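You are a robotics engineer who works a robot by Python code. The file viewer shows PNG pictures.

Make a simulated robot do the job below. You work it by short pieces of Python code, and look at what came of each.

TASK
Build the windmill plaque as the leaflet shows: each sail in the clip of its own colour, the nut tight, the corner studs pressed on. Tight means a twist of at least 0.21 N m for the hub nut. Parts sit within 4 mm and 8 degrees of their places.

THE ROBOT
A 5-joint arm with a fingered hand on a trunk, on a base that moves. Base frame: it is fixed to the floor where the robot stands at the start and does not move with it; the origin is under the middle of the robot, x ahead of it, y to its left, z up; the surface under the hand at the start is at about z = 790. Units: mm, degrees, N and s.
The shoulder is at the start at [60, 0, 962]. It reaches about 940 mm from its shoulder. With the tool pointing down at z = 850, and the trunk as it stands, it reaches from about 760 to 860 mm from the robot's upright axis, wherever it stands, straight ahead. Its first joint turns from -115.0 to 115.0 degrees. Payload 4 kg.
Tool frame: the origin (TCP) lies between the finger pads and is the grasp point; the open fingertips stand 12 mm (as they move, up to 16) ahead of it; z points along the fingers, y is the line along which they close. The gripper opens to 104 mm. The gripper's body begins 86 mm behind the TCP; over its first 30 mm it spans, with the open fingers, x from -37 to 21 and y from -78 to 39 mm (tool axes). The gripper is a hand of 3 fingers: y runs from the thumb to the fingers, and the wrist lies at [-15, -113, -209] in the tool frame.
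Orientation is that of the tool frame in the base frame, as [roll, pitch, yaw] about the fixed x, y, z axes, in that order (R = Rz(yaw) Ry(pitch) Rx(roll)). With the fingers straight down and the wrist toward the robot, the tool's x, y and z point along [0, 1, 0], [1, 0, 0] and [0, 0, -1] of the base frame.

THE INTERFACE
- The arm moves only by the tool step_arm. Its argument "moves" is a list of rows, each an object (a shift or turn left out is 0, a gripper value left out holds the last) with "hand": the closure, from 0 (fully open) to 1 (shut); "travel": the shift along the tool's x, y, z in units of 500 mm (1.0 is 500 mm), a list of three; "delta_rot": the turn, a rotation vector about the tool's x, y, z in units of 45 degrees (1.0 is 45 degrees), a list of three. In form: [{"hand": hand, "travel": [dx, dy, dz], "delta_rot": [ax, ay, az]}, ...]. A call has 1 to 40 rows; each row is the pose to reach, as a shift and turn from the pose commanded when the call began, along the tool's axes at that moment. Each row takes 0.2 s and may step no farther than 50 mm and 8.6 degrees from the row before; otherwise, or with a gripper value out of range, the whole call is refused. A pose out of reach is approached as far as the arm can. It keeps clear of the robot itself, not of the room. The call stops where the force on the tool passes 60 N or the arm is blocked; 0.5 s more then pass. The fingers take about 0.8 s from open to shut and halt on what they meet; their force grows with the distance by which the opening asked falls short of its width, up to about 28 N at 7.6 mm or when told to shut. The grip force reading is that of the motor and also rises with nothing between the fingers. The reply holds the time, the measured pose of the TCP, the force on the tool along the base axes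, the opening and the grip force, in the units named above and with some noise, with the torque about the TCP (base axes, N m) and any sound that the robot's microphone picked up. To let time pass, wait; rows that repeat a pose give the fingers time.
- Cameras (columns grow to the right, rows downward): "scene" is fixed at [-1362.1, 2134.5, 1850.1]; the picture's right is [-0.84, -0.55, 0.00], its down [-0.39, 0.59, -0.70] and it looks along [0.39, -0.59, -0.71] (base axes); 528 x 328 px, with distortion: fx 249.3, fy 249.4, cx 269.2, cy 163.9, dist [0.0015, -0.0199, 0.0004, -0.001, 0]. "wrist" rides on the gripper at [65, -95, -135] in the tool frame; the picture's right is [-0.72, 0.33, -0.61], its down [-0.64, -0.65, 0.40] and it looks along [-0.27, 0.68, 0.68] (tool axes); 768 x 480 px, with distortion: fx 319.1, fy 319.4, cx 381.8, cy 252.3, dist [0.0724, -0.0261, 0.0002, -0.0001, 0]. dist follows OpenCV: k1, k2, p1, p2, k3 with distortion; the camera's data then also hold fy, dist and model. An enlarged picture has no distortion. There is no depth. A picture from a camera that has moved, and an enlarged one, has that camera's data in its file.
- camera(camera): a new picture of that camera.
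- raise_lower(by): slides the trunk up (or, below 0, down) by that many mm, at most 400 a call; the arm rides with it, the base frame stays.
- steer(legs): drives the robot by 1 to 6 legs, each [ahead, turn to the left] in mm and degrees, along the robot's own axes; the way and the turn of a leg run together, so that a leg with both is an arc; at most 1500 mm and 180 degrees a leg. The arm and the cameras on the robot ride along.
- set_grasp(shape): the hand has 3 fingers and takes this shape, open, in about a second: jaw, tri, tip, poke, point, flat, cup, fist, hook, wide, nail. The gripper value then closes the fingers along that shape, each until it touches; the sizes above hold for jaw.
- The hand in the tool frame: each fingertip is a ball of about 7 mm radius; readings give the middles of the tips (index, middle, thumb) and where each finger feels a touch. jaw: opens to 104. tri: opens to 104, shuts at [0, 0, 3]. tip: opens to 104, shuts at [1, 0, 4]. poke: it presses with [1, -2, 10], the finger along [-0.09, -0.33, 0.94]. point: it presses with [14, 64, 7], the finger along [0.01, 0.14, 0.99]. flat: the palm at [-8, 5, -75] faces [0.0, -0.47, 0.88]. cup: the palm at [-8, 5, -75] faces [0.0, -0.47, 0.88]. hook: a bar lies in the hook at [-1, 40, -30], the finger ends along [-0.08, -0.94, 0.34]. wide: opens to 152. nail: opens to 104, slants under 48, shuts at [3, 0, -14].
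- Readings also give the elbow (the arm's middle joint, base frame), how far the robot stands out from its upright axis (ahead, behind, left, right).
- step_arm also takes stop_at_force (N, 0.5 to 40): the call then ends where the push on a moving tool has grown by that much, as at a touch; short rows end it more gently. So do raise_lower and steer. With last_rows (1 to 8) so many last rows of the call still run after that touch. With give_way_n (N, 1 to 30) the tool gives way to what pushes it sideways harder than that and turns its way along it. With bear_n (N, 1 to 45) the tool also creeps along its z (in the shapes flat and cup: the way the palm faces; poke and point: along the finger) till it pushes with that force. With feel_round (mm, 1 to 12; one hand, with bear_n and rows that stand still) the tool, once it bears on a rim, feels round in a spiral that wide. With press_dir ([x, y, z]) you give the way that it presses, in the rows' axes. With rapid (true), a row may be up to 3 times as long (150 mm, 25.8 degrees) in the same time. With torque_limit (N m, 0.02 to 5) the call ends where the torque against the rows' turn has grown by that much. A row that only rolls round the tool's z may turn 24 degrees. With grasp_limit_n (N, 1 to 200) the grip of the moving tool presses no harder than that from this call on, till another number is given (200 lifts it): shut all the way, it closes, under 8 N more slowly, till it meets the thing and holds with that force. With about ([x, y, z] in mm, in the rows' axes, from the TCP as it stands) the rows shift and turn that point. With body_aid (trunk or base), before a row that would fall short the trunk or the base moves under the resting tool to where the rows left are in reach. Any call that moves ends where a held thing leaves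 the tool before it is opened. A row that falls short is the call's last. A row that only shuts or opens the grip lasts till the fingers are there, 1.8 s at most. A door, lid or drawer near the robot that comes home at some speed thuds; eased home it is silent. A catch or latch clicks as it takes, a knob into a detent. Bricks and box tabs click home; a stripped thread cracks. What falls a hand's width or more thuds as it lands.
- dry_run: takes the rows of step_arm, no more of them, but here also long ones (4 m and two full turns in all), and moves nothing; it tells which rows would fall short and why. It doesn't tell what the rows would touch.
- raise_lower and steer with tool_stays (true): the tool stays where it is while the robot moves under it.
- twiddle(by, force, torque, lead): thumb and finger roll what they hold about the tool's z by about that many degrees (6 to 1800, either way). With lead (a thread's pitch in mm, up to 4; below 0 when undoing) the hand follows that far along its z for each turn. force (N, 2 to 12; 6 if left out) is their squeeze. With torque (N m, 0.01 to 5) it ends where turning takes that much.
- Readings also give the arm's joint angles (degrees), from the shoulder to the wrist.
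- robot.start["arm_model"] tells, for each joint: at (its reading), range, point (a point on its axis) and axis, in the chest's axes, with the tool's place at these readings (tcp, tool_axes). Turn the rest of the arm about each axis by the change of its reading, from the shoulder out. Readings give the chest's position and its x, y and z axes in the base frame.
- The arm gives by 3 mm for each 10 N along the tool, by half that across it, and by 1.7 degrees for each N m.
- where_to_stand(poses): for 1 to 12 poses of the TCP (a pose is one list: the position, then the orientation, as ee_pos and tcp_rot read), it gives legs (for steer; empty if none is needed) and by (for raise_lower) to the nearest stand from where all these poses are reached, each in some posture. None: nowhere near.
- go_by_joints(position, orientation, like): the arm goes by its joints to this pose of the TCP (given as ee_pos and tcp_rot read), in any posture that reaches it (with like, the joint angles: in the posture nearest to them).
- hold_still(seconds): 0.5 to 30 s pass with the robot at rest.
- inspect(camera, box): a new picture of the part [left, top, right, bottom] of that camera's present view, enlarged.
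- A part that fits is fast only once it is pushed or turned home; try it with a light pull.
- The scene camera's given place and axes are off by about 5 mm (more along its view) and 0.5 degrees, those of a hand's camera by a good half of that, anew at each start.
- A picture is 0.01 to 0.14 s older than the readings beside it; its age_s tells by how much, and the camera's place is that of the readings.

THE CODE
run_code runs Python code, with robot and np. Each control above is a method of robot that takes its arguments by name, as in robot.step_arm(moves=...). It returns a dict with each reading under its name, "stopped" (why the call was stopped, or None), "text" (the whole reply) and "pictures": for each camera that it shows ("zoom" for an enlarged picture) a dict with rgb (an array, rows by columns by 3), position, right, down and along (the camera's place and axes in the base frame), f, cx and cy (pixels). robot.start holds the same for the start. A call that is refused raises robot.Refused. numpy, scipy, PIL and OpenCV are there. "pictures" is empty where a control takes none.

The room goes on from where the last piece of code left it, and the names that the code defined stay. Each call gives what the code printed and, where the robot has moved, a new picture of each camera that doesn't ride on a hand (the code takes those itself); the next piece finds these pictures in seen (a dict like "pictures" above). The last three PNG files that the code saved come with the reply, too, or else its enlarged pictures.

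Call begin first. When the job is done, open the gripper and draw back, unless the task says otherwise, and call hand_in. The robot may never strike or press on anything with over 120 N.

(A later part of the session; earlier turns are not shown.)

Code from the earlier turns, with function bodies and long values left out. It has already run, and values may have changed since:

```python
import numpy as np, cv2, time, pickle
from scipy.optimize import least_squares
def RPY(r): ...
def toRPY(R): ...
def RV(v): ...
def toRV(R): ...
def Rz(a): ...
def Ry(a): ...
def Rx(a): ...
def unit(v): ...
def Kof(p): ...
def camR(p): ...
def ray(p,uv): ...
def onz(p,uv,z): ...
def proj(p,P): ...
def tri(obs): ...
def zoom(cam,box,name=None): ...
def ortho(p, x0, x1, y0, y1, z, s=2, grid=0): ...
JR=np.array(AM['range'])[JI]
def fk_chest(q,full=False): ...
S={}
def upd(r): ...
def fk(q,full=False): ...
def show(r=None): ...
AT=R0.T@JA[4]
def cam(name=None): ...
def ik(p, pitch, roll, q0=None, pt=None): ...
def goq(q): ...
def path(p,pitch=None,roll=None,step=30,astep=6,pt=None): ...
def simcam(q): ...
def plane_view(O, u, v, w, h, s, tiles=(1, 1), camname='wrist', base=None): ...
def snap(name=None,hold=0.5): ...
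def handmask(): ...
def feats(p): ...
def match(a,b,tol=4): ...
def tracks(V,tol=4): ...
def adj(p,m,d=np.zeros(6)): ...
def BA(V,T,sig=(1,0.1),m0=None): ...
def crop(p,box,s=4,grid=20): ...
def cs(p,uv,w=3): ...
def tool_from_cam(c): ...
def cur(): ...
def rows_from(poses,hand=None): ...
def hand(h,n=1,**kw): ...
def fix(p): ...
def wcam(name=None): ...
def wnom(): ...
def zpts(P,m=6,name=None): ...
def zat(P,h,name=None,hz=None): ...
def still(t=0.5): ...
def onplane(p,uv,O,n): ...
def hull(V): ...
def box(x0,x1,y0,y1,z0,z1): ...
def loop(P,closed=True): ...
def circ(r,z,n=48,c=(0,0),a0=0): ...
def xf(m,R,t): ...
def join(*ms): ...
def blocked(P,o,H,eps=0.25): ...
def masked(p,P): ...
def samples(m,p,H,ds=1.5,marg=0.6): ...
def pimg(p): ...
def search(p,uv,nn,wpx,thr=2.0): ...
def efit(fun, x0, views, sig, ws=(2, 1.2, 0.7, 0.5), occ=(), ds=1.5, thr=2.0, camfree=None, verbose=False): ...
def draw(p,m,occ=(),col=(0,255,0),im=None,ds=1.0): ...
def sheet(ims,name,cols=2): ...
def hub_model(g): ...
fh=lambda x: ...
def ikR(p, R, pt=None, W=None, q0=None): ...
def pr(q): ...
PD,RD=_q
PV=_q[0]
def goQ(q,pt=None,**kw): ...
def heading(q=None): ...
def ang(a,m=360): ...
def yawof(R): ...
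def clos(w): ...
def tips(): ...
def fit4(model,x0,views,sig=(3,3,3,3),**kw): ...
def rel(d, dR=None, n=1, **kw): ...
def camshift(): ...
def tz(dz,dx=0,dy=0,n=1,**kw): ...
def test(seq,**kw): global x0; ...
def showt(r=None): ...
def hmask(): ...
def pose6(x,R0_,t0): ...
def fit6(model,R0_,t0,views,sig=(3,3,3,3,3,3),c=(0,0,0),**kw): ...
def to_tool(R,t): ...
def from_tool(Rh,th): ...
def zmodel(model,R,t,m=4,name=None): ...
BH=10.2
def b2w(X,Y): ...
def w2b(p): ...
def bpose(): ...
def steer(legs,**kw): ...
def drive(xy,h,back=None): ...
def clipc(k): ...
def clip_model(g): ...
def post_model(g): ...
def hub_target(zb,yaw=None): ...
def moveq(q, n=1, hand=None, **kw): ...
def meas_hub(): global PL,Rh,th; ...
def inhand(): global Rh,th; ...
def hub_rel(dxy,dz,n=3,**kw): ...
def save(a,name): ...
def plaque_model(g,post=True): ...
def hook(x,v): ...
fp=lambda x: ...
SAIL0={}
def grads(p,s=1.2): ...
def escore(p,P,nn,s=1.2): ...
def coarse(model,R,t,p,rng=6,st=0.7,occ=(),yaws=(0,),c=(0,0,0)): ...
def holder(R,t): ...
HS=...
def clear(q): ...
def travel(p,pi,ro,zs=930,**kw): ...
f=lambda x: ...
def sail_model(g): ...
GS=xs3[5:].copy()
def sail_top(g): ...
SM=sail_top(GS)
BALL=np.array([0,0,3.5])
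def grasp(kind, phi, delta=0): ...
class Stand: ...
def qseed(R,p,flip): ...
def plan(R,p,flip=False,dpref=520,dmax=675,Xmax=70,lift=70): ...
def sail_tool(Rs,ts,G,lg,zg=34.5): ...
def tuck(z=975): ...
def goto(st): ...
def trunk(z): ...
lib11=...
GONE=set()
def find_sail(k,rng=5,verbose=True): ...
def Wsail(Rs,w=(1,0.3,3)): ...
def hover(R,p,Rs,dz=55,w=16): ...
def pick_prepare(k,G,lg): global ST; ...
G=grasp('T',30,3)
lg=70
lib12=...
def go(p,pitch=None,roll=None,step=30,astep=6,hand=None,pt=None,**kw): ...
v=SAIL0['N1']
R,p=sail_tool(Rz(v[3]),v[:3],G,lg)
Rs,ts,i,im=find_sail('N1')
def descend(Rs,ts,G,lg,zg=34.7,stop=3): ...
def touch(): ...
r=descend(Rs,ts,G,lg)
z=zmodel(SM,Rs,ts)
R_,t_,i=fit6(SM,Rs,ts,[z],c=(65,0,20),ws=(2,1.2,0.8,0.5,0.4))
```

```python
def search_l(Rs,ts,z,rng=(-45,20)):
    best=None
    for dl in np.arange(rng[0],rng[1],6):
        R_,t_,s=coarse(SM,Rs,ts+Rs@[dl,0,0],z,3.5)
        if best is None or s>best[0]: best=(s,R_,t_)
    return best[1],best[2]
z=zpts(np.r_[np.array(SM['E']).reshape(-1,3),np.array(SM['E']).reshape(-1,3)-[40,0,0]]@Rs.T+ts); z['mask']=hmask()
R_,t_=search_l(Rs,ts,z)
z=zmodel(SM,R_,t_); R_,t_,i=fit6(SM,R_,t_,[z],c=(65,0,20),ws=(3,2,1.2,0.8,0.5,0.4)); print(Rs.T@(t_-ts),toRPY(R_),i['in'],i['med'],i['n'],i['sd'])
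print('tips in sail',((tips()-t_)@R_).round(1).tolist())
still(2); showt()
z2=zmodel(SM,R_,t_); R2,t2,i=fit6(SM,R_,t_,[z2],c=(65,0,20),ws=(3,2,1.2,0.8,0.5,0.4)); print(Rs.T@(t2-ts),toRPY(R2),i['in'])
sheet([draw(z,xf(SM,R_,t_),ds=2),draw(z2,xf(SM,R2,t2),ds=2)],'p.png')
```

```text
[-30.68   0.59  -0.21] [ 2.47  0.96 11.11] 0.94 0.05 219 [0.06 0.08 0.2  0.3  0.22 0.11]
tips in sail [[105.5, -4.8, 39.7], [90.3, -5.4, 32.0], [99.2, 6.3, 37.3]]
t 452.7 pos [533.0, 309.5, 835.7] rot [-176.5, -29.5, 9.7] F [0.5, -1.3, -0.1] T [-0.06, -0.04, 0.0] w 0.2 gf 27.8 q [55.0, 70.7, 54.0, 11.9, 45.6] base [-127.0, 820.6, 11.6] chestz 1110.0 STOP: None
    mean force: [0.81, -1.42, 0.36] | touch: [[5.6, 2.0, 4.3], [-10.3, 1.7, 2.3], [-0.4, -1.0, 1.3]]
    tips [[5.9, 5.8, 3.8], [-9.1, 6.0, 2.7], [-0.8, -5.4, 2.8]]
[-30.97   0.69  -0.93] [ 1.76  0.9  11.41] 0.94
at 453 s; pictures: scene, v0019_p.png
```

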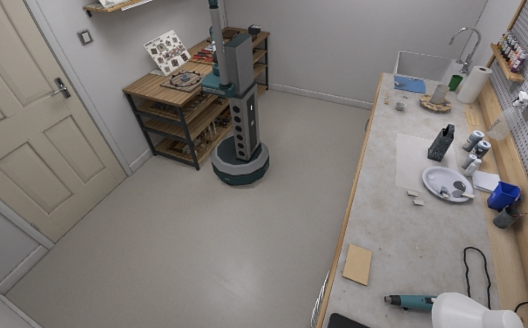

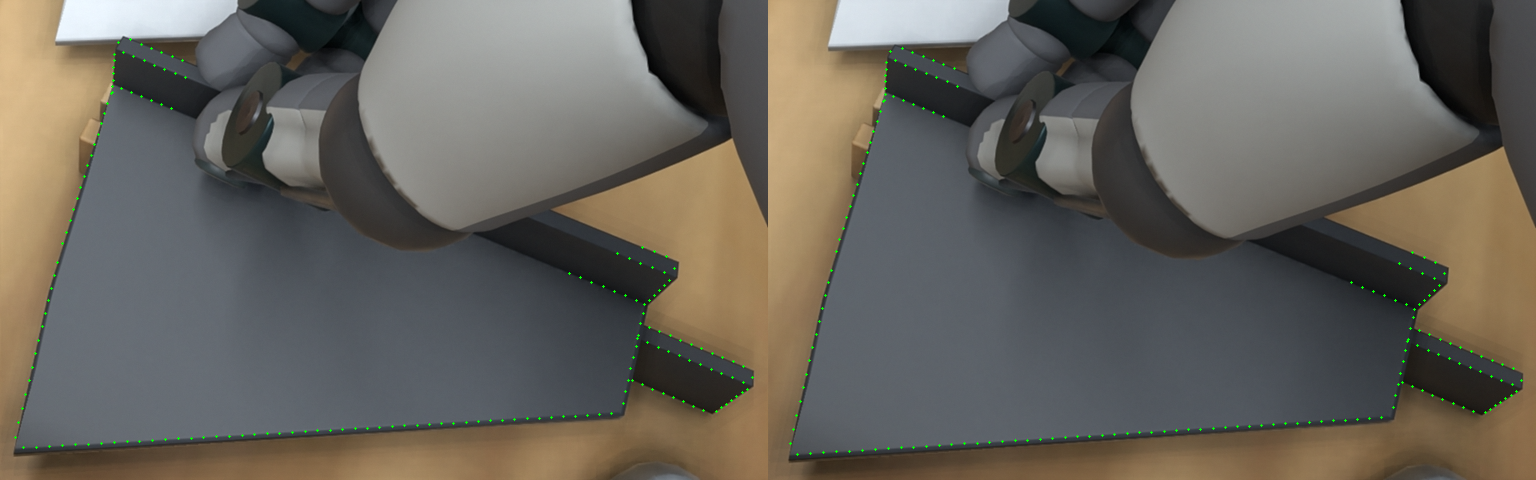

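```python
def track(R,t,ws=(3,2,1.2,0.8,0.5,0.4),occ=(),tag=''):
    z=zmodel(SM,R,t,m=8); R2,t2,i=fit6(SM,R,t,[z],c=(65,0,20),ws=ws,occ=occ)
    if i['in']<0.75:
        z=zpts(np.r_[np.array(SM['E']).reshape(-1,3)+[30,0,0],np.array(SM['E']).reshape(-1,3)-[40,0,0]]@R.T+t); z['mask']=hmask()
        R2,t2=search_l(R,t,z,(-42,32)); z=zmodel(SM,R2,t2); R2,t2,i=fit6(SM,R2,t2,[z],c=(65,0,20),ws=ws,occ=occ)
    print(tag,'moved',R.T@(t2-t),'rpy',toRPY(R2),'in',i['in'],'tips',((tips()-t2)@R2).round(1).tolist(),'w',S['r']['width'],S['r']['gripper_force'])
    return R2,t2,draw(z,xf(SM,R2,t2),ds=2)
hand(clos(8),2); R2,t2,im=track(R2,t2,tag='open8')
hand(clos(16),2); R2,t2,im=track(R2,t2,tag='open16')
r=descend(R2,t2,G,72,zg=34); R2,t2,im=track(R2,t2,tag='down')
for w in (10,6,2.5):
    hand(clos(w),2); R2,t2,im=track(R2,t2,tag='w%g'%w); print(touch(),S['r']['fingertips'])
save(im,'p.png')
```

```text
open8 moved [ 0.43 -0.95 -0.14] rpy [-2.37  0.66 11.1 ] in 0.94 tips [[106.5, -11.5, 39.8], [92.2, -11.4, 31.0], [99.4, 11.7, 38.9]] w 8.1 0.0
open16 moved [ 0.07  0.02 -0.02] rpy [-2.45  0.62 11.11] in 0.94 tips [[107.6, -16.1, 40.1], [93.0, -14.6, 30.7], [98.5, 15.3, 38.8]] w 15.9 0.1
tips in sail [[78.6, -16.0, 37.1], [63.7, -14.4, 28.1], [69.7, 15.5, 36.0]] [-0.1   1.8  -0.02] None [-0.7, -0.6, -0.3]
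down moved [-0.5   0.29  0.03] rpy [-2.4   0.85 10.92] in 1.0 tips [[78.9, -16.0, 37.4], [64.2, -14.4, 28.3], [70.0, 15.5, 36.2]] w 15.9 0.1
w10 moved [-0.44  0.22 -0.82] rpy [ 2.48 -1.07 11.79] in 0.98 tips [[79.9, -7.7, 36.6], [63.7, -7.4, 29.7], [72.8, 7.0, 37.0]] w 10.9 6.4
['touch: [[7.6, 3.2, 2.8], [-8.5, 2.9, 2.4], [0.5, 0.1, -0.6]]'] [[8.1, 8.8, 3.7], [-9.5, 8.8, 2.4], [1.7, -5.8, 0.1]]
w6 moved [ 0.35  0.61 -0.07] rpy [ 2.83 -0.15 11.43] in 0.94 tips [[79.3, -6.2, 37.9], [63.1, -7.3, 30.3], [70.9, 7.4, 36.3]] w 5.5 5.0
['touch: [[7.3, 2.9, 3.1], [-9.1, 3.3, 2.9], [1.1, -0.3, 2.4]]'] [[8.3, 7.5, 4.0], [-9.6, 8.7, 3.1], [0.0, -6.0, 1.4]]
w2.5 moved [-0.07 -0.02  0.32] rpy [ 2.87 -0.17 11.42] in 0.95 tips [[78.3, -6.6, 37.8], [63.9, -6.4, 29.9], [70.5, 5.9, 36.2]] w 6.8 15.6
['touch: [[7.3, 3.8, 3.2], [-9.4, 3.7, 3.0], [-0.3, 0.1, 1.0]]'] [[7.5, 7.9, 3.1], [-9.0, 7.8, 3.3], [-0.3, -4.5, 0.8]]
at 460 s; pictures: scene, v0020_p.png
```

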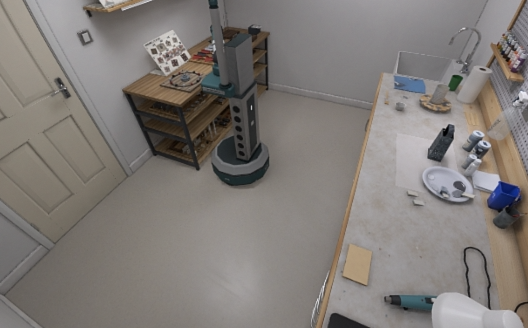

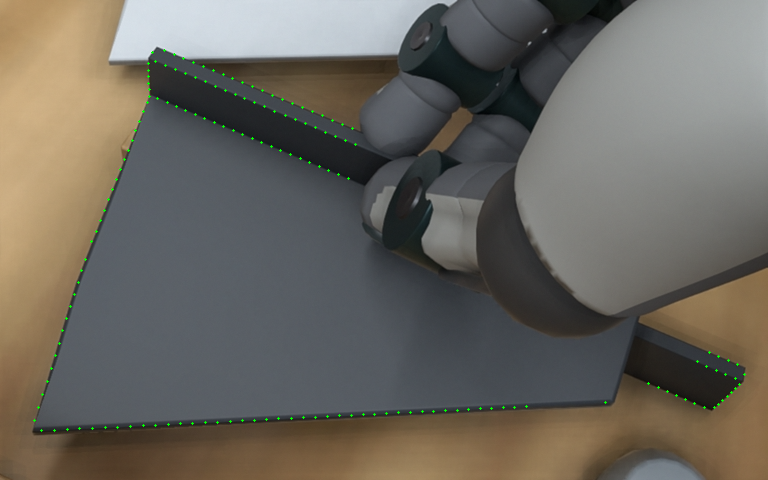

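```python
Rh,th=to_tool(R2,t2)
def held(verbose=True,ws=(2,1.2,0.8,0.5,0.4),occ=()):
    global Rh,th
    R,t=from_tool(Rh,th); z=zmodel(SM,R,t,m=6); R2,t2,i=fit6(SM,R,t,[z],c=(65,0,20),ws=ws,occ=occ)
    if i['in']<0.75:
        R3,t3,s=coarse(SM,R,t,z,5,yaws=(-4,-2,0,2,4),c=(65,0,20)); R3,t3,i3=fit6(SM,R3,t3,[z],c=(65,0,20),sig=(3,3,3,6,6,4),ws=(4,3,2,1.2,0.8,0.5,0.4),occ=occ)
        if i3['in']>i['in']: R2,t2,i=R3,t3,i3
    c=np.array([65,0,20.])
    if verbose: print('held: shift',R.T@(R2@c+t2-R@c-t),'turn',toRV(R.T@R2),'rpy',toRPY(R2),'in',i['in'],'w',S['r']['width'],S['r']['gripper_force'],'F',S['r']['contact_force'])
    Rh,th=to_tool(R2,t2); S['heldq']=i['in']
    return R2,t2,z
P,R=cur(); r=go(P+[0,0,10],step=3,stop_at_force=4); print(r['stopped']); held()
r=go(P+[0,0,30],step=5,stop_at_force=4); print(r['stopped']); held()
go(P+[0,0,70]); held(); still(3); held(); still(3); R2,t2,z=held()
sheet([wcam(),draw(z,xf(SM,R2,t2),ds=2)],'p.png')
```

```text
None
held: shift [-0.31  0.68 -0.72] turn [-1.75  0.69  0.44] rpy [ 1.04  0.44 11.99] in 0.97 w 2.9 3.3 F [-0.4, 0.0, 0.2]
None
held: shift [ 0.4   0.52 -0.79] turn [7.   2.2  2.06] rpy [ 8.06  2.54 14.09] in 0.99 w 3.4 4.6 F [0.2, -0.2, -0.4]
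held: shift [ 0.78 -0.33 -0.5 ] turn [-0.8  -1.93  0.5 ] rpy [ 7.39  0.55 14.36] in 1.0 w 3.3 2.7 F [0.8, 0.1, -1.1]
held: shift [-3.23  3.77  1.82] turn [ 3.18  9.11 -3.89] rpy [10.35 10.15 11.92] in 0.98 w 1.6 1.9 F [0.6, -0.1, -0.7]
held: shift [ 1.66 -3.57  0.56] turn [-6.82 -7.63 -7.43] rpy [2.53 3.39 3.63] in 0.16 w 1.2 0.9 F [0.4, -0.4, -0.3]
at 470 s; pictures: scene, v0021_p.png
```

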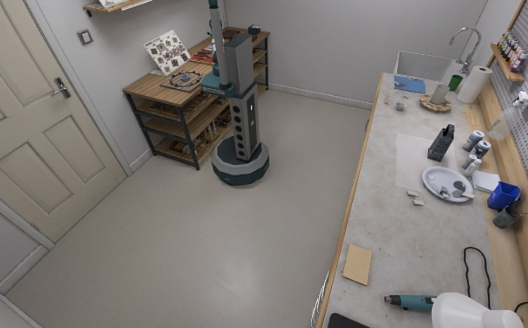

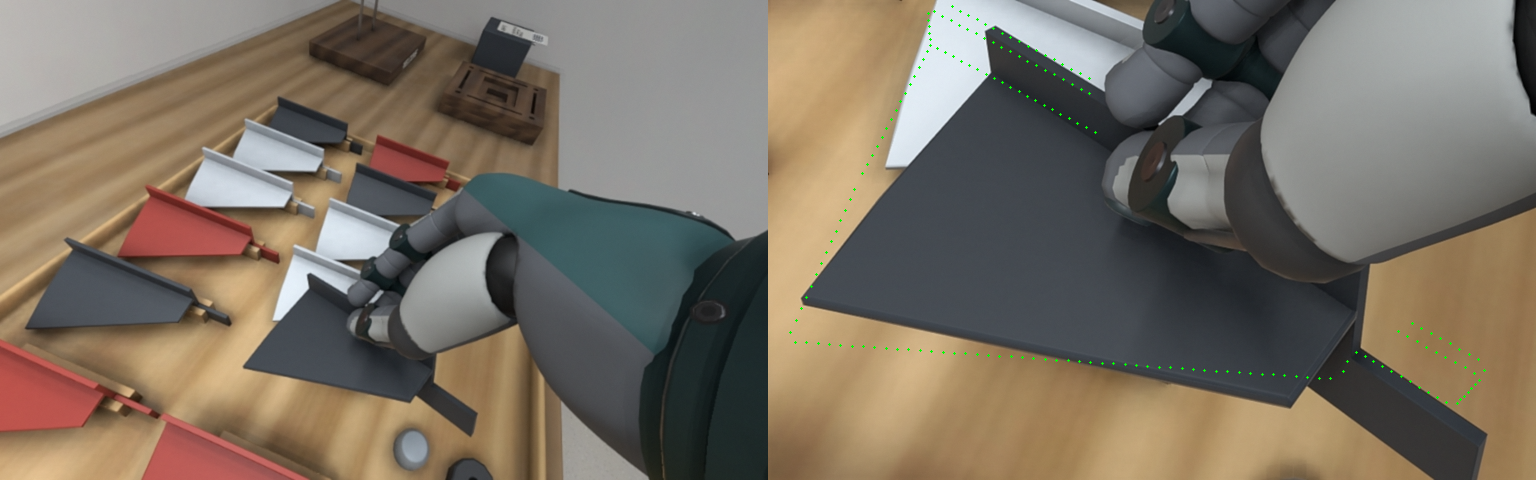

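```python
P,R=cur(); ps=path(P-[0,0,28],step=14)
r=upd(robot.step_arm(moves=rows_from(ps+[ps[-1]]*2,1.0),grasp_limit_n=12)); showt()
w=wcam(); R,t=from_tool(Rh,th); z=zat(R@[65,10,20]+t,75); z['mask']=hmask()
sheet([w,z],'p.png')
```

```text
t 471.4 pos [504.3, 305.3, 874.2] rot [-176.5, -28.1, 9.4] F [-0.3, 0.4, 0.1] T [0.01, -0.01, 0.02] w 1.0 gf 12.1 q [56.7, 62.8, 62.6, 12.0, 43.9] base [-127.0, 820.6, 11.6] chestz 1110.0 STOP: None
    mean force: [0.02, 0.16, -0.28] | touch: [-, [-5.0, 3.0, 3.5], [0.0, 0.7, 1.8]] | joints allow a turn about the tool's z of: [0.0, 0.0]
    tips [[7.8, 5.1, 3.2], [-9.1, 5.5, 3.6], [1.4, -3.3, 0.3]]
at 471 s; pictures: scene, v0022_p.png
```

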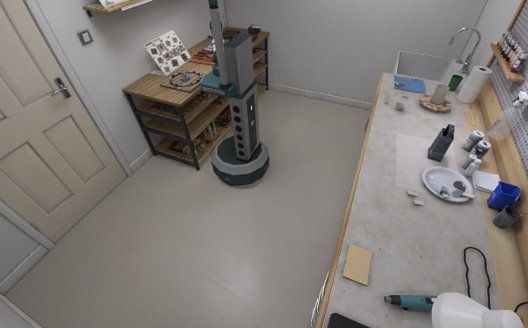

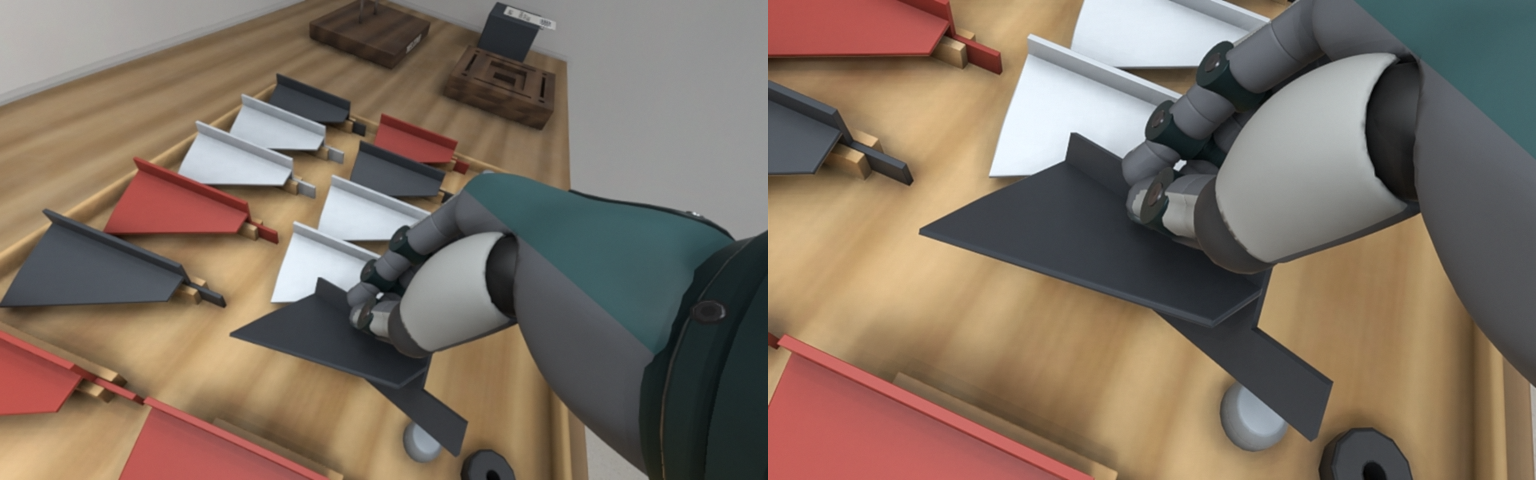

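```python
g=GS; bz=lambda n: g[7]-np.tan(np.radians(g[8]))*n
KP={'A':(g[11],g[12],bz(g[12])),'B':(g[9],g[10],bz(g[10])),'RO':(g[4],1.5,g[3]),'WO':(g[4],1.5,bz(1.5)),'Tt':(0,1.5,g[2]),'Tb':(0,1.5,0),'J':(g[1],1.5,g[2]),'RI':(g[1],1.5,g[3]),'ROr':(g[4],-1.5,g[3]),'Ttr':(0,-1.5,g[2]),'Tbr':(0,-1.5,0),'RIr':(g[1],-1.5,g[3]),'Jr':(g[1],-1.5,g[2]),'Or':(g[4],-1.5,g[6]),'Br':(g[5],-1.5,0)}
def pnp(z,obs,R,t):
    X=np.array([KP[k] for k in obs]); U=np.array(list(obs.values()),float)
    s=least_squares(lambda x:(proj(z,X@(RV(x[3:])@R).T+t+x[:3])-U).ravel(),np.zeros(6)); print('pnp res',np.abs(s.fun).max())
    return RV(s.x[3:])@R,t+s.x[:3]
R2,t2=pnp(z,{'A':(152,231),'B':(446,320),'RO':(305,133),'WO':(297,162),'Tt':(564,382),'Tb':(546,440),'J':(489,329)},R,t)
R2,t2,i=fit6(SM,R2,t2,[z],c=(65,0,20)); print(toRPY(R2),t2,i['in']); print('tips',((tips()-t2)@R2).round(1).tolist())
print({k:(R2@np.array(v)+t2).round().tolist() for k,v in KP.items()})
Rh,th=to_tool(R2,t2); print('tool in sail',Rh.T, 'axis',Rh.T@AT)
```

```text
pnp res 3.276089260178992
[ 28.89  30.38 -16.73] [437.07 343.14 879.5 ] 0.52
tips [[76.5, 3.6, 41.9], [69.4, -9.0, 33.1], [67.8, 4.8, 35.4]]
{'A': [562.0, 353.0, 854.0], 'B': [473.0, 338.0, 892.0], 'RO': [553.0, 290.0, 846.0], 'WO': [549.0, 297.0, 837.0], 'Tt': [442.0, 335.0, 892.0], 'Tb': [438.0, 344.0, 880.0], 'J': [463.0, 329.0, 879.0], 'RI': [469.0, 315.0, 897.0], 'ROr': [551.0, 288.0, 845.0], 'Ttr': [441.0, 333.0, 891.0], 'Tbr': [436.0, 342.0, 879.0], 'RIr': [468.0, 313.0, 896.0], 'Jr': [461.0, 327.0, 878.0], 'Or': [544.0, 303.0, 825.0], 'Br': [529.0, 314.0, 822.0]}
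tool in sail [[ 0.45  0.43  0.79]
 [ 0.73 -0.68 -0.04]
 [ 0.52  0.59 -0.62]] axis [ 0.88 -0.45 -0.14]
at 471 s; pictures: none, as the robot has not moved
```

```python
VS=np.concatenate(SM['V'])
def lay_q(xy,pitch,roll,zlow):
    best=None
    q0=S['q'].copy()
    def f(q):
        P,R=fk(q); Rs=R@Rh; ts=R@th+P; e=toRPY(Rs)
        return np.r_[(P[:2]-xy),(VS@Rs.T+ts)[:,2].min()-zlow,e[0]-roll,e[1]-pitch]
    s=least_squares(f,q0); return s.x,s.fun
qL,e=lay_q(b2w(530,470),16,-3,800); print(qL,e,clear(qL),fk(qL)[0],toRPY(fk(qL)[1]@Rh))
PL_,RL=fk(qL); print(((HS[:,:3]@RL.T+PL_)@Rz(BH)).round())
P,R=cur(); a,b=pr(qL)
ps=path(P+[0,0,35],step=18)
Sq=S['q'].copy(); S['q']=ik(P+[0,0,35],*pr(Sq))[0]; S['p']=fk(S['q'])[0]; ps+=path([PL_[0],PL_[1],P[2]+20],a,b,step=25,astep=6); S['q']=Sq
print(len(ps),[round((VS@(R_@Rh).T+R_@th+P_)[:,2].min()) for P_,R_ in ps])
```

```text
[ 42.82  49.35 123.11 -61.84  21.16] [0. 0. 0. 0. 0.] (np.float64(826.3152570735215), np.float64(219.54152995781791)) [438.39 556.43 847.43] [-3.   16.   -2.59]
[[523. 485. 835.]
 [540. 454. 855.]
 [494. 511. 850.]
 [527. 448. 894.]
 [499. 466. 920.]
 [468. 501. 909.]
 [429. 529. 925.]
 [355. 590. 956.]
 [461. 610. 932.]]
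13 [840, 857, 856, 854, 853, 852, 851, 850, 849, 848, 847, 847, 846]
at 471 s; pictures: none, as the robot has not moved
```

```python
r=upd(robot.step_arm(moves=rows_from(ps))); showt()
if not r['stopped']:
    r=go(PL_+[0,0,3],a,b,step=15); showt()
w=wcam(); R,t=from_tool(Rh,th); z=zat(R@[65,10,20]+t,75); z['mask']=hmask()
sheet([w,draw(z,xf(SM,R,t),ds=3)],'p.png')
```

```text
t 474.6 pos [437.7, 556.6, 893.5] rot [148.9, -19.9, 50.9] F [0.3, 0.5, 0.3] T [0.02, 0.01, 0.01] w 0.3 gf 11.4 q [42.7, 41.5, 125.9, -56.8, 21.3] base [-127.0, 820.6, 11.6] chestz 1110.0 STOP: None
    touch: [-, [-5.3, 3.1, 2.6], [-0.7, 0.3, 1.6]] | joints allow a turn about the tool's z of: [0.0, 0.0]
    tips [[7.8, 5.1, 3.2], [-9.1, 5.5, 3.6], [1.8, -2.8, 1.9]]
t 475.7 pos [438.5, 554.2, 848.9] rot [148.4, -19.7, 50.8] F [0.0, 0.0, -0.8] T [0.0, -0.01, 0.01] w 0.2 gf 12.1 q [43.0, 49.3, 123.0, -62.2, 21.0] base [-127.0, 820.6, 11.6] chestz 1110.0 STOP: None
    touch: [-, [-4.9, 3.4, 3.0], [-0.1, 1.0, 1.5]] | joints allow a turn about the tool's z of: [0.0, 0.0]
    tips [[7.8, 5.1, 3.2], [-7.8, 7.2, 3.4], [1.8, -2.8, 1.9]]
at 476 s; pictures: scene, v0023_p.png
```

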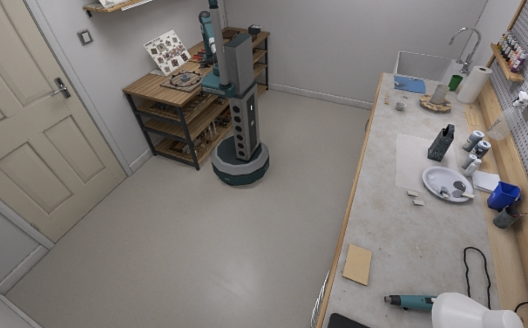

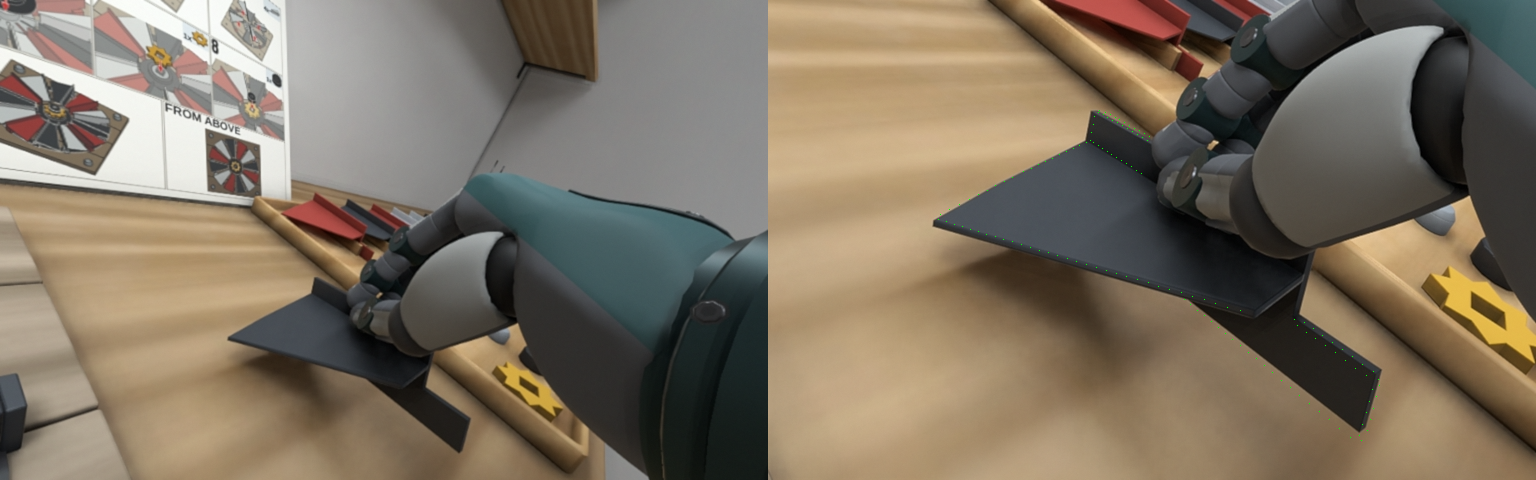

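```python
held()
qL,e=lay_q(b2w(535,470),7,-5,799); print(qL,clear(qL))
goQ(qL,step=8); R2,t2,z=held(); print((VS@R2.T+t2)[:,2].min())
P,R=cur(); r=go(P-[0,0,14],step=1.5,stop_at_force=1.5); show(); R2,t2,z=held(); print((VS@R2.T+t2)[:,2].min(),t2)
save(draw(z,xf(SM,R2,t2),ds=2),'p.png')
```

```text
held: shift [ 2.99 -3.04 -1.73] turn [ 0.91 -0.58  3.25] rpy [-1.59 15.17  0.56] in 1.0 w 0.2 12.1 F [0.0, 0.0, -0.8]
[ 42.55  56.16 121.49 -76.25  22.5 ] (np.float64(819.210332267231), np.float64(215.08685505554058))
held: shift [ 0.11 -0.27 -0.15] turn [ 0.1  -0.09  0.35] rpy [-4.58  7.02  0.35] in 1.0 w 0.2 11.9 F [0.9, 0.1, 0.4]
798.6224314262352
t 479.5 pos [441.3, 558.9, 828.5] rot [139.6, -22.2, 53.9] F [0.2, 0.0, 1.3] T [-0.01, -0.02, 0.0] w 0.2 gf 11.9 q [42.5, 58.5, 120.5, -77.3, 22.7] base [-127.0, 820.6, 11.6] chestz 1110.0 STOP: None
    touch: [-, [-5.0, 3.2, 3.0], [-0.5, 1.5, 2.7]] | joints allow a turn about the tool's z of: [0.0, 0.0]
held: shift [-0.22  3.7   2.34] turn [-3.94 -4.98 -3.36] rpy [-8.69  1.77 -2.41] in 0.83 w 0.2 11.9 F [0.2, 0.0, 1.3]
790.3558417173257 [372.9  556.16 794.05]
at 480 s; pictures: scene, v0024_p.png
```

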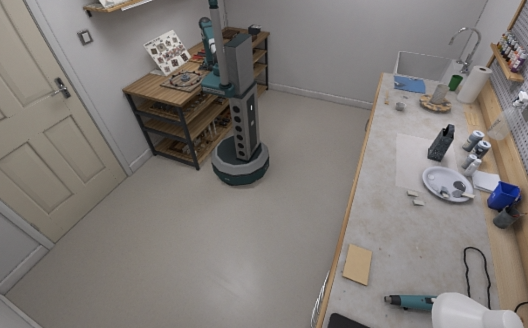

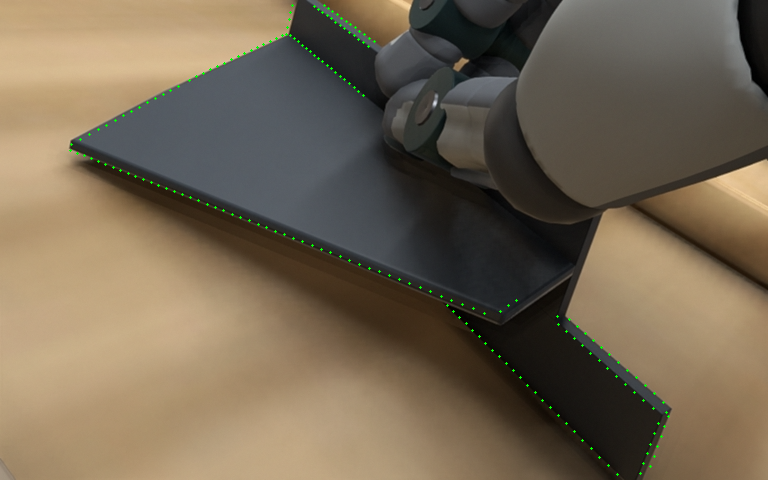

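```python
hand(clos(14),2,grasp_limit_n=200); P,R=cur(); go(P+[-8,3,20],step=8); go(P+[-10,5,80]); 
def lean(yaw): return Rz(yaw)@Rx(-9.1)
def bench_sail(R,t,rng=8,tag='bench'):
    R=lean(yawof(R)); t=np.r_[t[:2],ZT]
    z=zmodel(SM,R,t,m=18); R,t,s=coarse(SM,R,t,z,rng,yaws=(-6,-4,-2,0,2,4,6),c=(65,0,20))
    z=zmodel(SM,R,t,m=6); R,t,i=fit6(SM,R,t,[z],sig=(2,2,1.5,1,1,2),c=(65,0,20),ws=(2,1.2,0.8,0.5,0.4))
    print(tag,t,w2b(t),toRPY(R),i['in']); return R,t,draw(z,xf(SM,R,t),ds=2)
ZT=791.
def dgrasp(az):
    h=np.array([-np.sin(np.radians(az)),np.cos(np.radians(az)),0]); d=np.array([0,0,-1.])
    y=AT[2]*h+AT[1]*d; z=-AT[1]*h+AT[2]*d; return np.c_[np.cross(y,z),y,z]
GD=dgrasp(20)
Ru=Rz(yawof(R2)); pb=Ru@[48,17.3,28]+np.r_[t2[:2],ZT]
psi=heading(); 
def vroll(R,p):
    # joints with the roll axis upright
    best=None
    for ro in (-120,0,120):
        q,ok=ik(p,PV,ro,pt=BALL); q,ok,err=ikR(p,R,pt=BALL,q0=q)
        q[4]=ang(q[4]); ok=np.linalg.norm(err)<0.5 and np.all(q>=JR[:,0]) and np.all(q<=JR[:,1])
        if ok: return q
q=vroll(Ru@GD,pb+[0,0,60]); print(q)
go(cur()[0]+[0,0,30],150,0); goQ(q,pt=BALL,hand=clos(46),step=45,astep=8); still()
Rs,ts,im=bench_sail(R2,t2); sheet([wcam(),im],'p.png')
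```

```text
[  35.74   42.7    90.87   46.42 -132.01]
bench [376.07 554.7  790.85] [468.35 479.34] [-8.78 -0.11 -4.72] 0.8
at 491 s; pictures: scene, v0025_p.png
```

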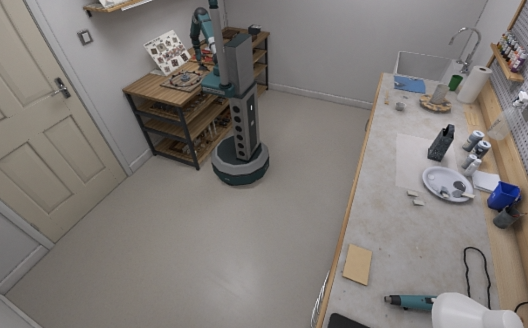

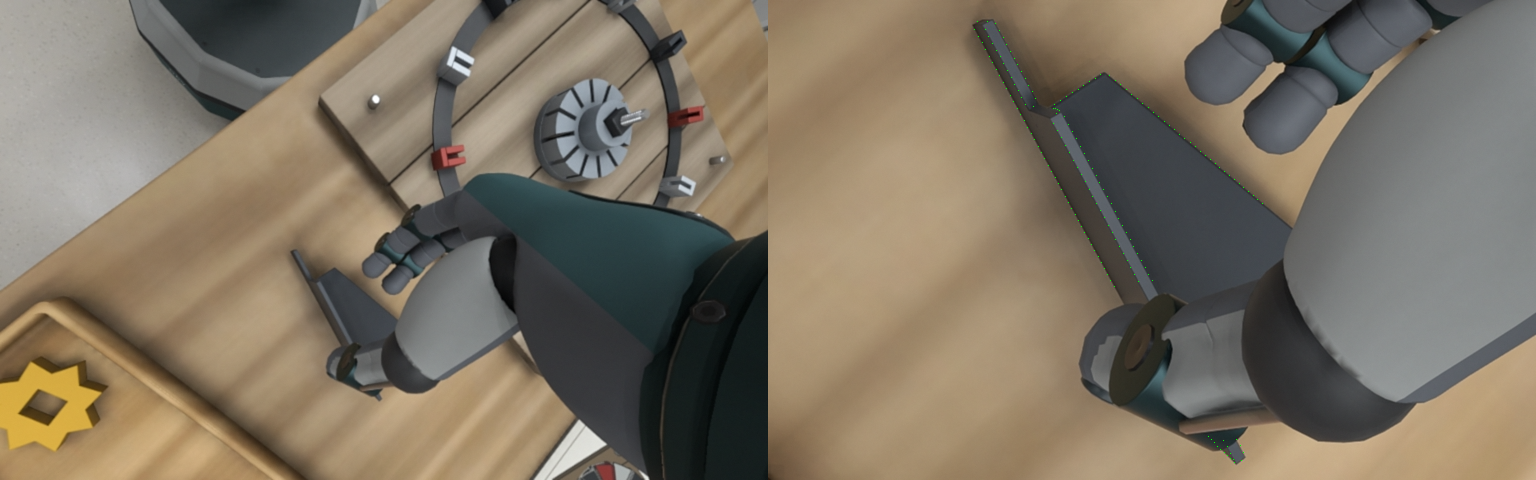

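```python
Ru=Rz(yawof(Rs)); pb=Ru@[48,17.3,28]+np.r_[ts[:2],ZT]
hand(clos(43),2)
q=vroll(Ru@GD,pb+[0,0,20]); goQ(q,pt=BALL)
q=vroll(Ru@GD,pb); r=moveq(q,7,stop_at_force=2); print(r['stopped'],touch()); R2,t2,im=track(Rs,ts,tag='down')
hand(clos(31),2); print(touch()); R2,t2,im=track(R2,t2,tag='closed')
Rh,th=to_tool(R2,t2)
rel([0,0,6],n=2); R2,t2,z=held(); print(touch())
for k in range(3): still(2); R2,t2,z=held()
sheet([wcam(),draw(z,xf(SM,R2,t2),ds=2)],'p.png')
```

```text
None []
down moved [-0.34 -0.82  0.59] rpy [-8.36  0.1  -4.72] in 0.84 tips [[31.8, 33.4, 15.2], [47.7, 38.2, 16.5], [55.2, -12.7, 45.0]] w 43.3 0.0
['touch: [[8.8, 16.7, 6.8], [-11.2, 20.6, 10.4], [0.0, -17.6, 5.6]]']
closed moved [ 0.3  -1.43 -0.97] rpy [-7.61  0.02 -4.77] in 0.84 tips [[33.5, 28.5, 20.4], [49.8, 35.0, 21.1], [52.9, -3.8, 43.9]] w 30.6 2.3
held: shift [-0.67  0.6  -3.71] turn [-0.7   0.45  0.09] rpy [-8.3   0.5  -4.65] in 0.84 w 31.5 0.0 F [0.9, 0.7, 0.3]
[]
held: shift [ 0.38  0.05 -0.86] turn [-0.05 -0.51 -0.07] rpy [-8.36 -0.02 -4.64] in 0.85 w 31.5 0.0 F [-0.8, 0.4, -0.3]
held: shift [ 0.04  0.01 -0.12] turn [ 0.   -0.06 -0.01] rpy [-8.35 -0.08 -4.64] in 0.86 w 31.5 0.1 F [0.1, 0.6, 0.7]
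held: shift [ 0.02  0.01 -0.05] turn [-0.   -0.03 -0.  ] rpy [-8.35 -0.11 -4.64] in 0.86 w 31.5 0.1 F [0.4, -0.1, 0.8]
at 503 s; pictures: scene, v0026_p.png
```

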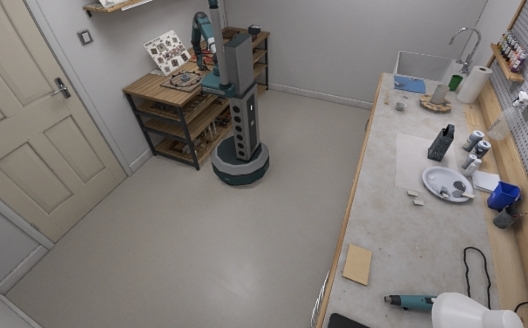

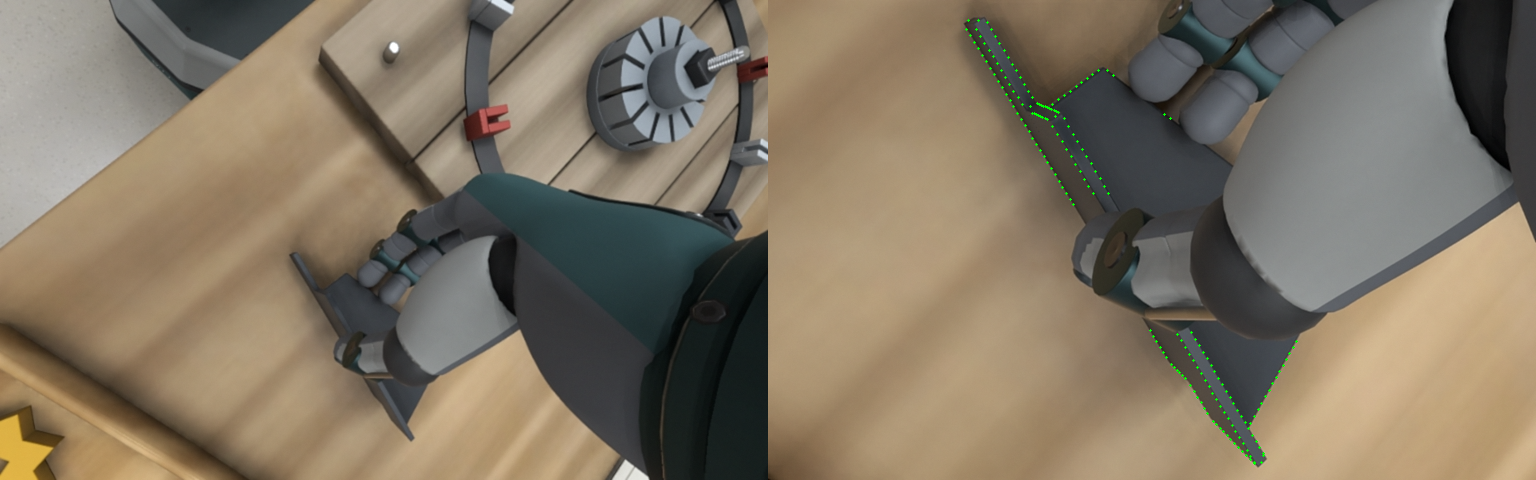

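```python
lib13 = r'''
def rfit(R,t,z,occ=(),good=0.93,sig=(3,3,3,4,4,4)):
    c=np.array([65,0,20.]); best=None
    starts=[(0,0,0,(1.2,0.8,0.5,0.4)),(0,0,0,(3,2,1.2,0.8,0.5,0.4))]+[(a,b,d,(1.5,1,0.7,0.5,0.4)) for a,b,d in [(0,2,0),(0,-2,0),(3,0,0),(-3,0,0),(0,0,2.5),(0,0,-2.5),(3,-1.5,0),(-3,1.5,0),(3,1.5,0),(-3,-1.5,0)]]
    for k,(ro,dn,dv,ws) in enumerate(starts):
        Rb,tb=(R,t) if k<2 else base
        R1=Rb@Rx(ro); t1=Rb@(c+[0,dn,dv])+tb-R1@c
        try: o=fit6(SM,R1,t1,[z],c=c,sig=sig,ws=ws,occ=occ)
        except ValueError: continue
        if best is None or o[2]['in']>best[2]['in']: best=o
        if k<=1: base=best[:2] if best else (R,t)
        if best[2]['in']>=good: break
    return best
def sfit(R,t,occ=(),m=7):
    z=zmodel(SM,R,t,m=m); R2,t2,i=rfit(R,t,z,occ)
    if i['in']<0.8:
        z=zmodel(SM,R,t,m=25)
        R3,t3,s=coarse(SM,R,t,z,9,yaws=(-9,-6,-3,0,3,6,9),c=(65,0,20)); R3,t3,i3=rfit(R3,t3,z,occ,sig=(5,5,5,10,10,6))
        if i3['in']>i['in']: R2,t2,i=R3,t3,i3
    return R2,t2,i,z
def track(R,t,occ=(),tag=''):
    R2,t2,i,z=sfit(R,t,occ); c=np.array([65,0,20.])
    print(tag,'moved',R.T@(R2@c+t2-R@c-t),'rpy',toRPY(R2),'in',i['in'],'tips',((tips()-t2)@R2).round(1).tolist(),'w',S['r']['width'],S['r']['gripper_force'])
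    return R2,t2,draw(z,xf(SM,R2,t2),ds=2)
def held(verbose=True,occ=()):
    global Rh,th
    R,t=from_tool(Rh,th); R2,t2,i,z=sfit(R,t,occ); c=np.array([65,0,20.])
    if verbose: print('held: shift',R.T@(R2@c+t2-R@c-t),'turn',toRV(R.T@R2),'rpy',toRPY(R2),'in',i['in'],'w',S['r']['width'],S['r']['gripper_force'],'F',S['r']['contact_force'])
    Rh,th=to_tool(R2,t2); S['heldq']=i['in']
    return R2,t2,z
def bench_sail(R,t,rng=8,tag='bench'):
    R=lean(yawof(R)); t=np.r_[t[:2],ZT]
    z=zmodel(SM,R,t,m=18); R,t,s=coarse(SM,R,t,z,rng,yaws=(-6,-4,-2,0,2,4,6),c=(65,0,20))
    z=zmodel(SM,R,t,m=6); R,t,i=rfit(R,t,z,sig=(2,2,1.5,1,1,2))
    print(tag,t,w2b(t),toRPY(R),i['in']); return R,t,draw(z,xf(SM,R,t),ds=2)
'''
open('lib13.py','w').write(lib13); exec(lib13)
R2,t2,im=track(R2,t2)
hand(clos(37),2)
Ru=Rz(yawof(R2)); pb=Ru@[46,17.5,24.5]+t2
q=vroll(Ru@GD,pb); r=moveq(q,7,stop_at_force=2); print(r['stopped'],touch()); R2,t2,im=track(R2,t2,tag='down')
hand(clos(26),2); print(touch()); R2,t2,im=track(R2,t2,tag='closed')
Rh,th=to_tool(R2,t2)
rel([0,0,6],n=2); R2,t2,z=held(); print(touch())
for k in range(3): still(2); R2,t2,z=held()
sheet([im,draw(z,xf(SM,R2,t2),ds=2)],'p.png')
```

```text
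moved [-0.   -0.01  0.02] rpy [-8.37 -0.1  -4.65] in 0.87 tips [[32.8, 28.4, 25.0], [49.7, 35.7, 26.0], [53.0, -5.8, 48.7]] w 31.5 0.1
None []
down moved [0.64 0.55 1.26] rpy [-8.51 -0.27 -5.17] in 0.87 tips [[30.9, 29.1, 13.8], [47.0, 36.3, 13.1], [53.1, -9.7, 40.6]] w 36.8 0.0
[]
closed moved [-5.9  -7.87 -2.03] rpy [-5.33  1.97  2.38] in 0.46 tips [[42.6, 36.9, 15.1], [58.4, 40.5, 16.6], [56.3, 5.3, 38.6]] w 24.2 0.1
held: shift [ 1.56 -0.75 -2.54] turn [ 0.2   0.53 -0.96] rpy [-5.15  2.42  1.48] in 0.44 w 24.2 0.1 F [0.5, 0.8, -0.2]
[]
held: shift [ 0.51  0.05 -1.23] turn [ 0.02  1.48 -0.  ] rpy [-5.15  3.88  1.34] in 0.46 w 24.2 0.1 F [-0.4, -0.5, -0.1]
held: shift [-0.32  0.03 -0.23] turn [ 0.01  0.54 -0.  ] rpy [-5.14  4.42  1.29] in 0.46 w 24.2 0.1 F [0.2, -0.3, 0.1]
held: shift [-0.05 -0.01  0.01] turn [ 0.    2.04 -0.01] rpy [-5.16  6.45  1.09] in 0.47 w 24.2 0.1 F [-0.1, 0.2, 0.5]
at 514 s; pictures: scene, v0027_p.png
```

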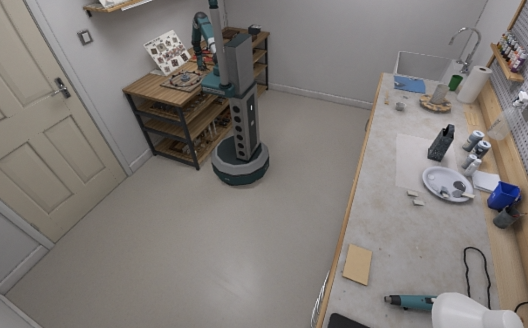

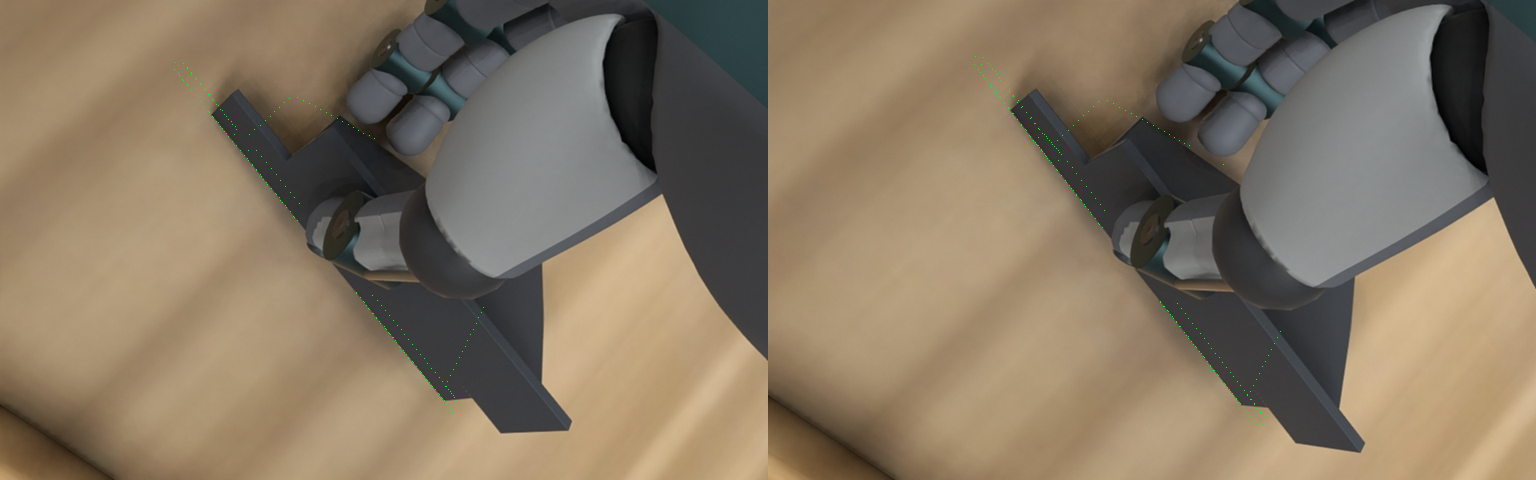

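```python
R3,t3=pnp(z,{'Tbr':(242,108),'Ttr':(261,92),'Jr':(317,162),'RIr':(361,138),'ROr':(592,452),'Or':(529,443),'Br':(474,405),'B':(375,118)},R2@Rx(-30),t2)
R3,t3,i=rfit(R3,t3,z); print(toRPY(R3),t3,i['in'],i['med'],i['sd']); print({k:round((R3@np.array(v)+t3)[2],1) for k,v in KP.items()})
print('tips',((tips()-t3)@R3).round(1).tolist())
im=draw(z,xf(SM,R3,t3),ds=2)
P,R=cur(); go(P+[0,0,45]); R4,t4,im2=track(*(R3,t3))
sheet([im,im2],'p.png')
```

```text
pnp res 2.891135268472837
[-28.98 -10.27   2.6 ] [389.81 539.01 790.61] 0.96 0.024 [0.1  0.03 0.26 0.11 0.2  0.05]
{'A': np.float64(792.3), 'B': np.float64(805.2), 'RO': np.float64(845.8), 'WO': np.float64(835.9), 'Tt': np.float64(803.3), 'Tb': np.float64(789.9), 'J': np.float64(807.7), 'RI': np.float64(827.8), 'ROr': np.float64(847.2), 'Ttr': np.float64(804.7), 'Tbr': np.float64(791.3), 'RIr': np.float64(829.2), 'Jr': np.float64(809.1), 'Or': np.float64(824.9), 'Br': np.float64(811.3)}
tips [[26.6, 27.3, 30.5], [42.3, 31.6, 30.3], [45.5, -9.3, 36.2]]
 moved [ 1.24 -1.33 -4.59] rpy [-19.48 -13.21   1.59] in 0.52 tips [[35.6, 15.6, 73.2], [51.1, 20.3, 71.7], [56.2, -19.0, 83.9]] w 24.2 0.1
at 515 s; pictures: scene, v0028_p.png
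```

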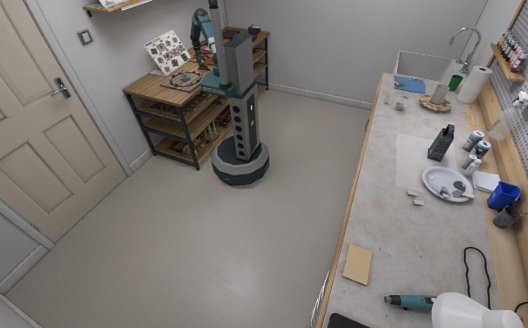

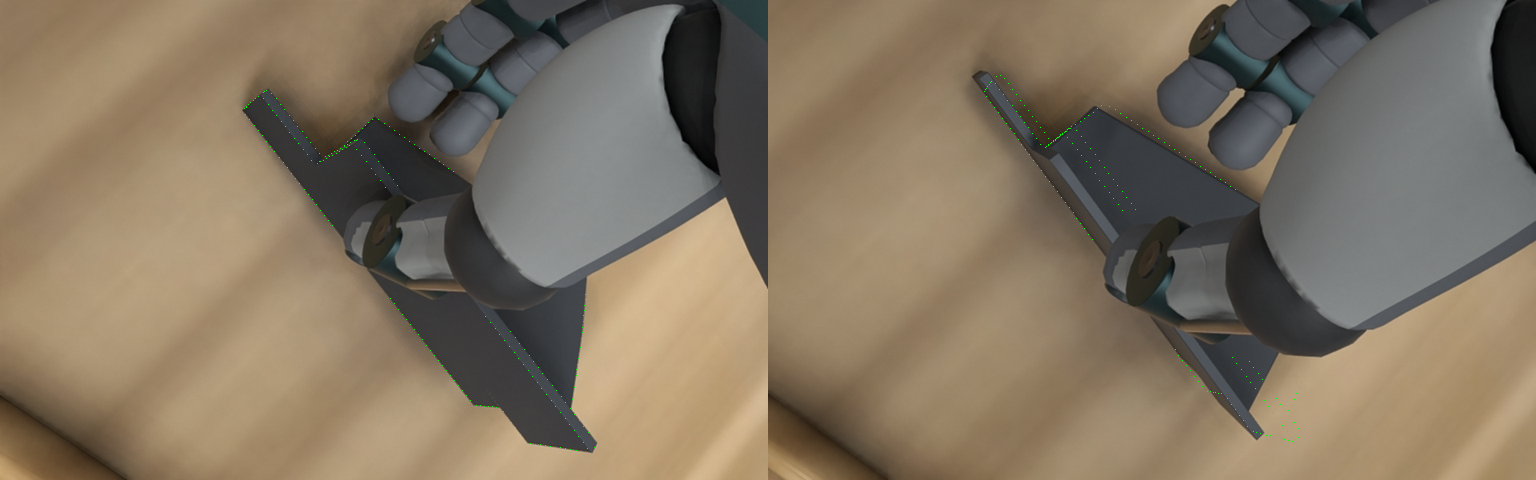

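```python
def bench_find(R,t,yaws=np.arange(-20,21,4),rng=16):
    R=lean(yawof(R)); t=np.r_[t[:2],ZT]; z=zmodel(SM,R,t,m=40)
    R,t,s=coarse(SM,R,t,z,rng,st=1.5,yaws=yaws,c=(65,0,20)); return bench_sail(R,t,4)
upd(robot.set_grasp(shape='poke'))
def look_bench(R,t,**kw):
    c=R@[65,15,20]+t; u=Rz(heading())
    go(np.r_[(c+u@[45,-45,0])[:2],895],165,0,step=45,astep=8); still()
    return bench_find(R,t,**kw)
def push(R,t,l,side,angle,lp):
    # fingertip beside the web at l, on side (+1: blade side), swung about the point lp of the web
    Ru=Rz(yawof(R)); piv=Ru@[lp,0,0]+t; TIP=np.array([2.4,0.2,3.]); zc=ZT+11.5
    st=Ru@[l,side*17+1.6,0]+t; st[2]=zc
    go(st+[0,0,55],PD,0,pt=TIP,step=45,astep=8); r=go(st,PD,0,pt=TIP,step=8,stop_at_force=2)
    if r['stopped']: print(r['stopped']); go(st+[0,0,55],PD,0,pt=TIP); return R,t
    c0=Ru@[l,side*8.5+1.6,0]+t; ps=[]
    for a in np.linspace(0,angle,int(abs(angle)/2)+2):
        p=Rz(a)@(c0-piv)+piv; p[2]=zc; ps.append(fk(ik(p,PD,0,pt=TIP)[0]))
    back=Rz(angle)@(Ru@[l,side*14+1.6,0]+t-piv)+piv; back[2]=zc; ps.append(fk(ik(back,PD,0,pt=TIP)[0]))
    r=upd(robot.step_arm(moves=rows_from(ps),stop_at_force=3)); print(r['stopped'])
    go(cur()[0]+[0,0,60])
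    return Rz(angle)@R,Rz(angle)@(t-piv)+piv
Rs,ts,im=look_bench(lean(1.0),t3)
Rs,ts=push(Rs,ts,9,1,26,112)
Rs,ts,im2=look_bench(Rs,ts)
sheet([im,im2],'p.png')
```

```text
bench [385.73 540.23 790.89] [475.3  463.39] [-8.85 -0.27  0.56] 0.83
None
bench [404.27 487.82 791.11] [484.26 408.52] [-8.83 -0.26 26.95] 0.89
at 532 s; pictures: scene, v0029_p.png
```

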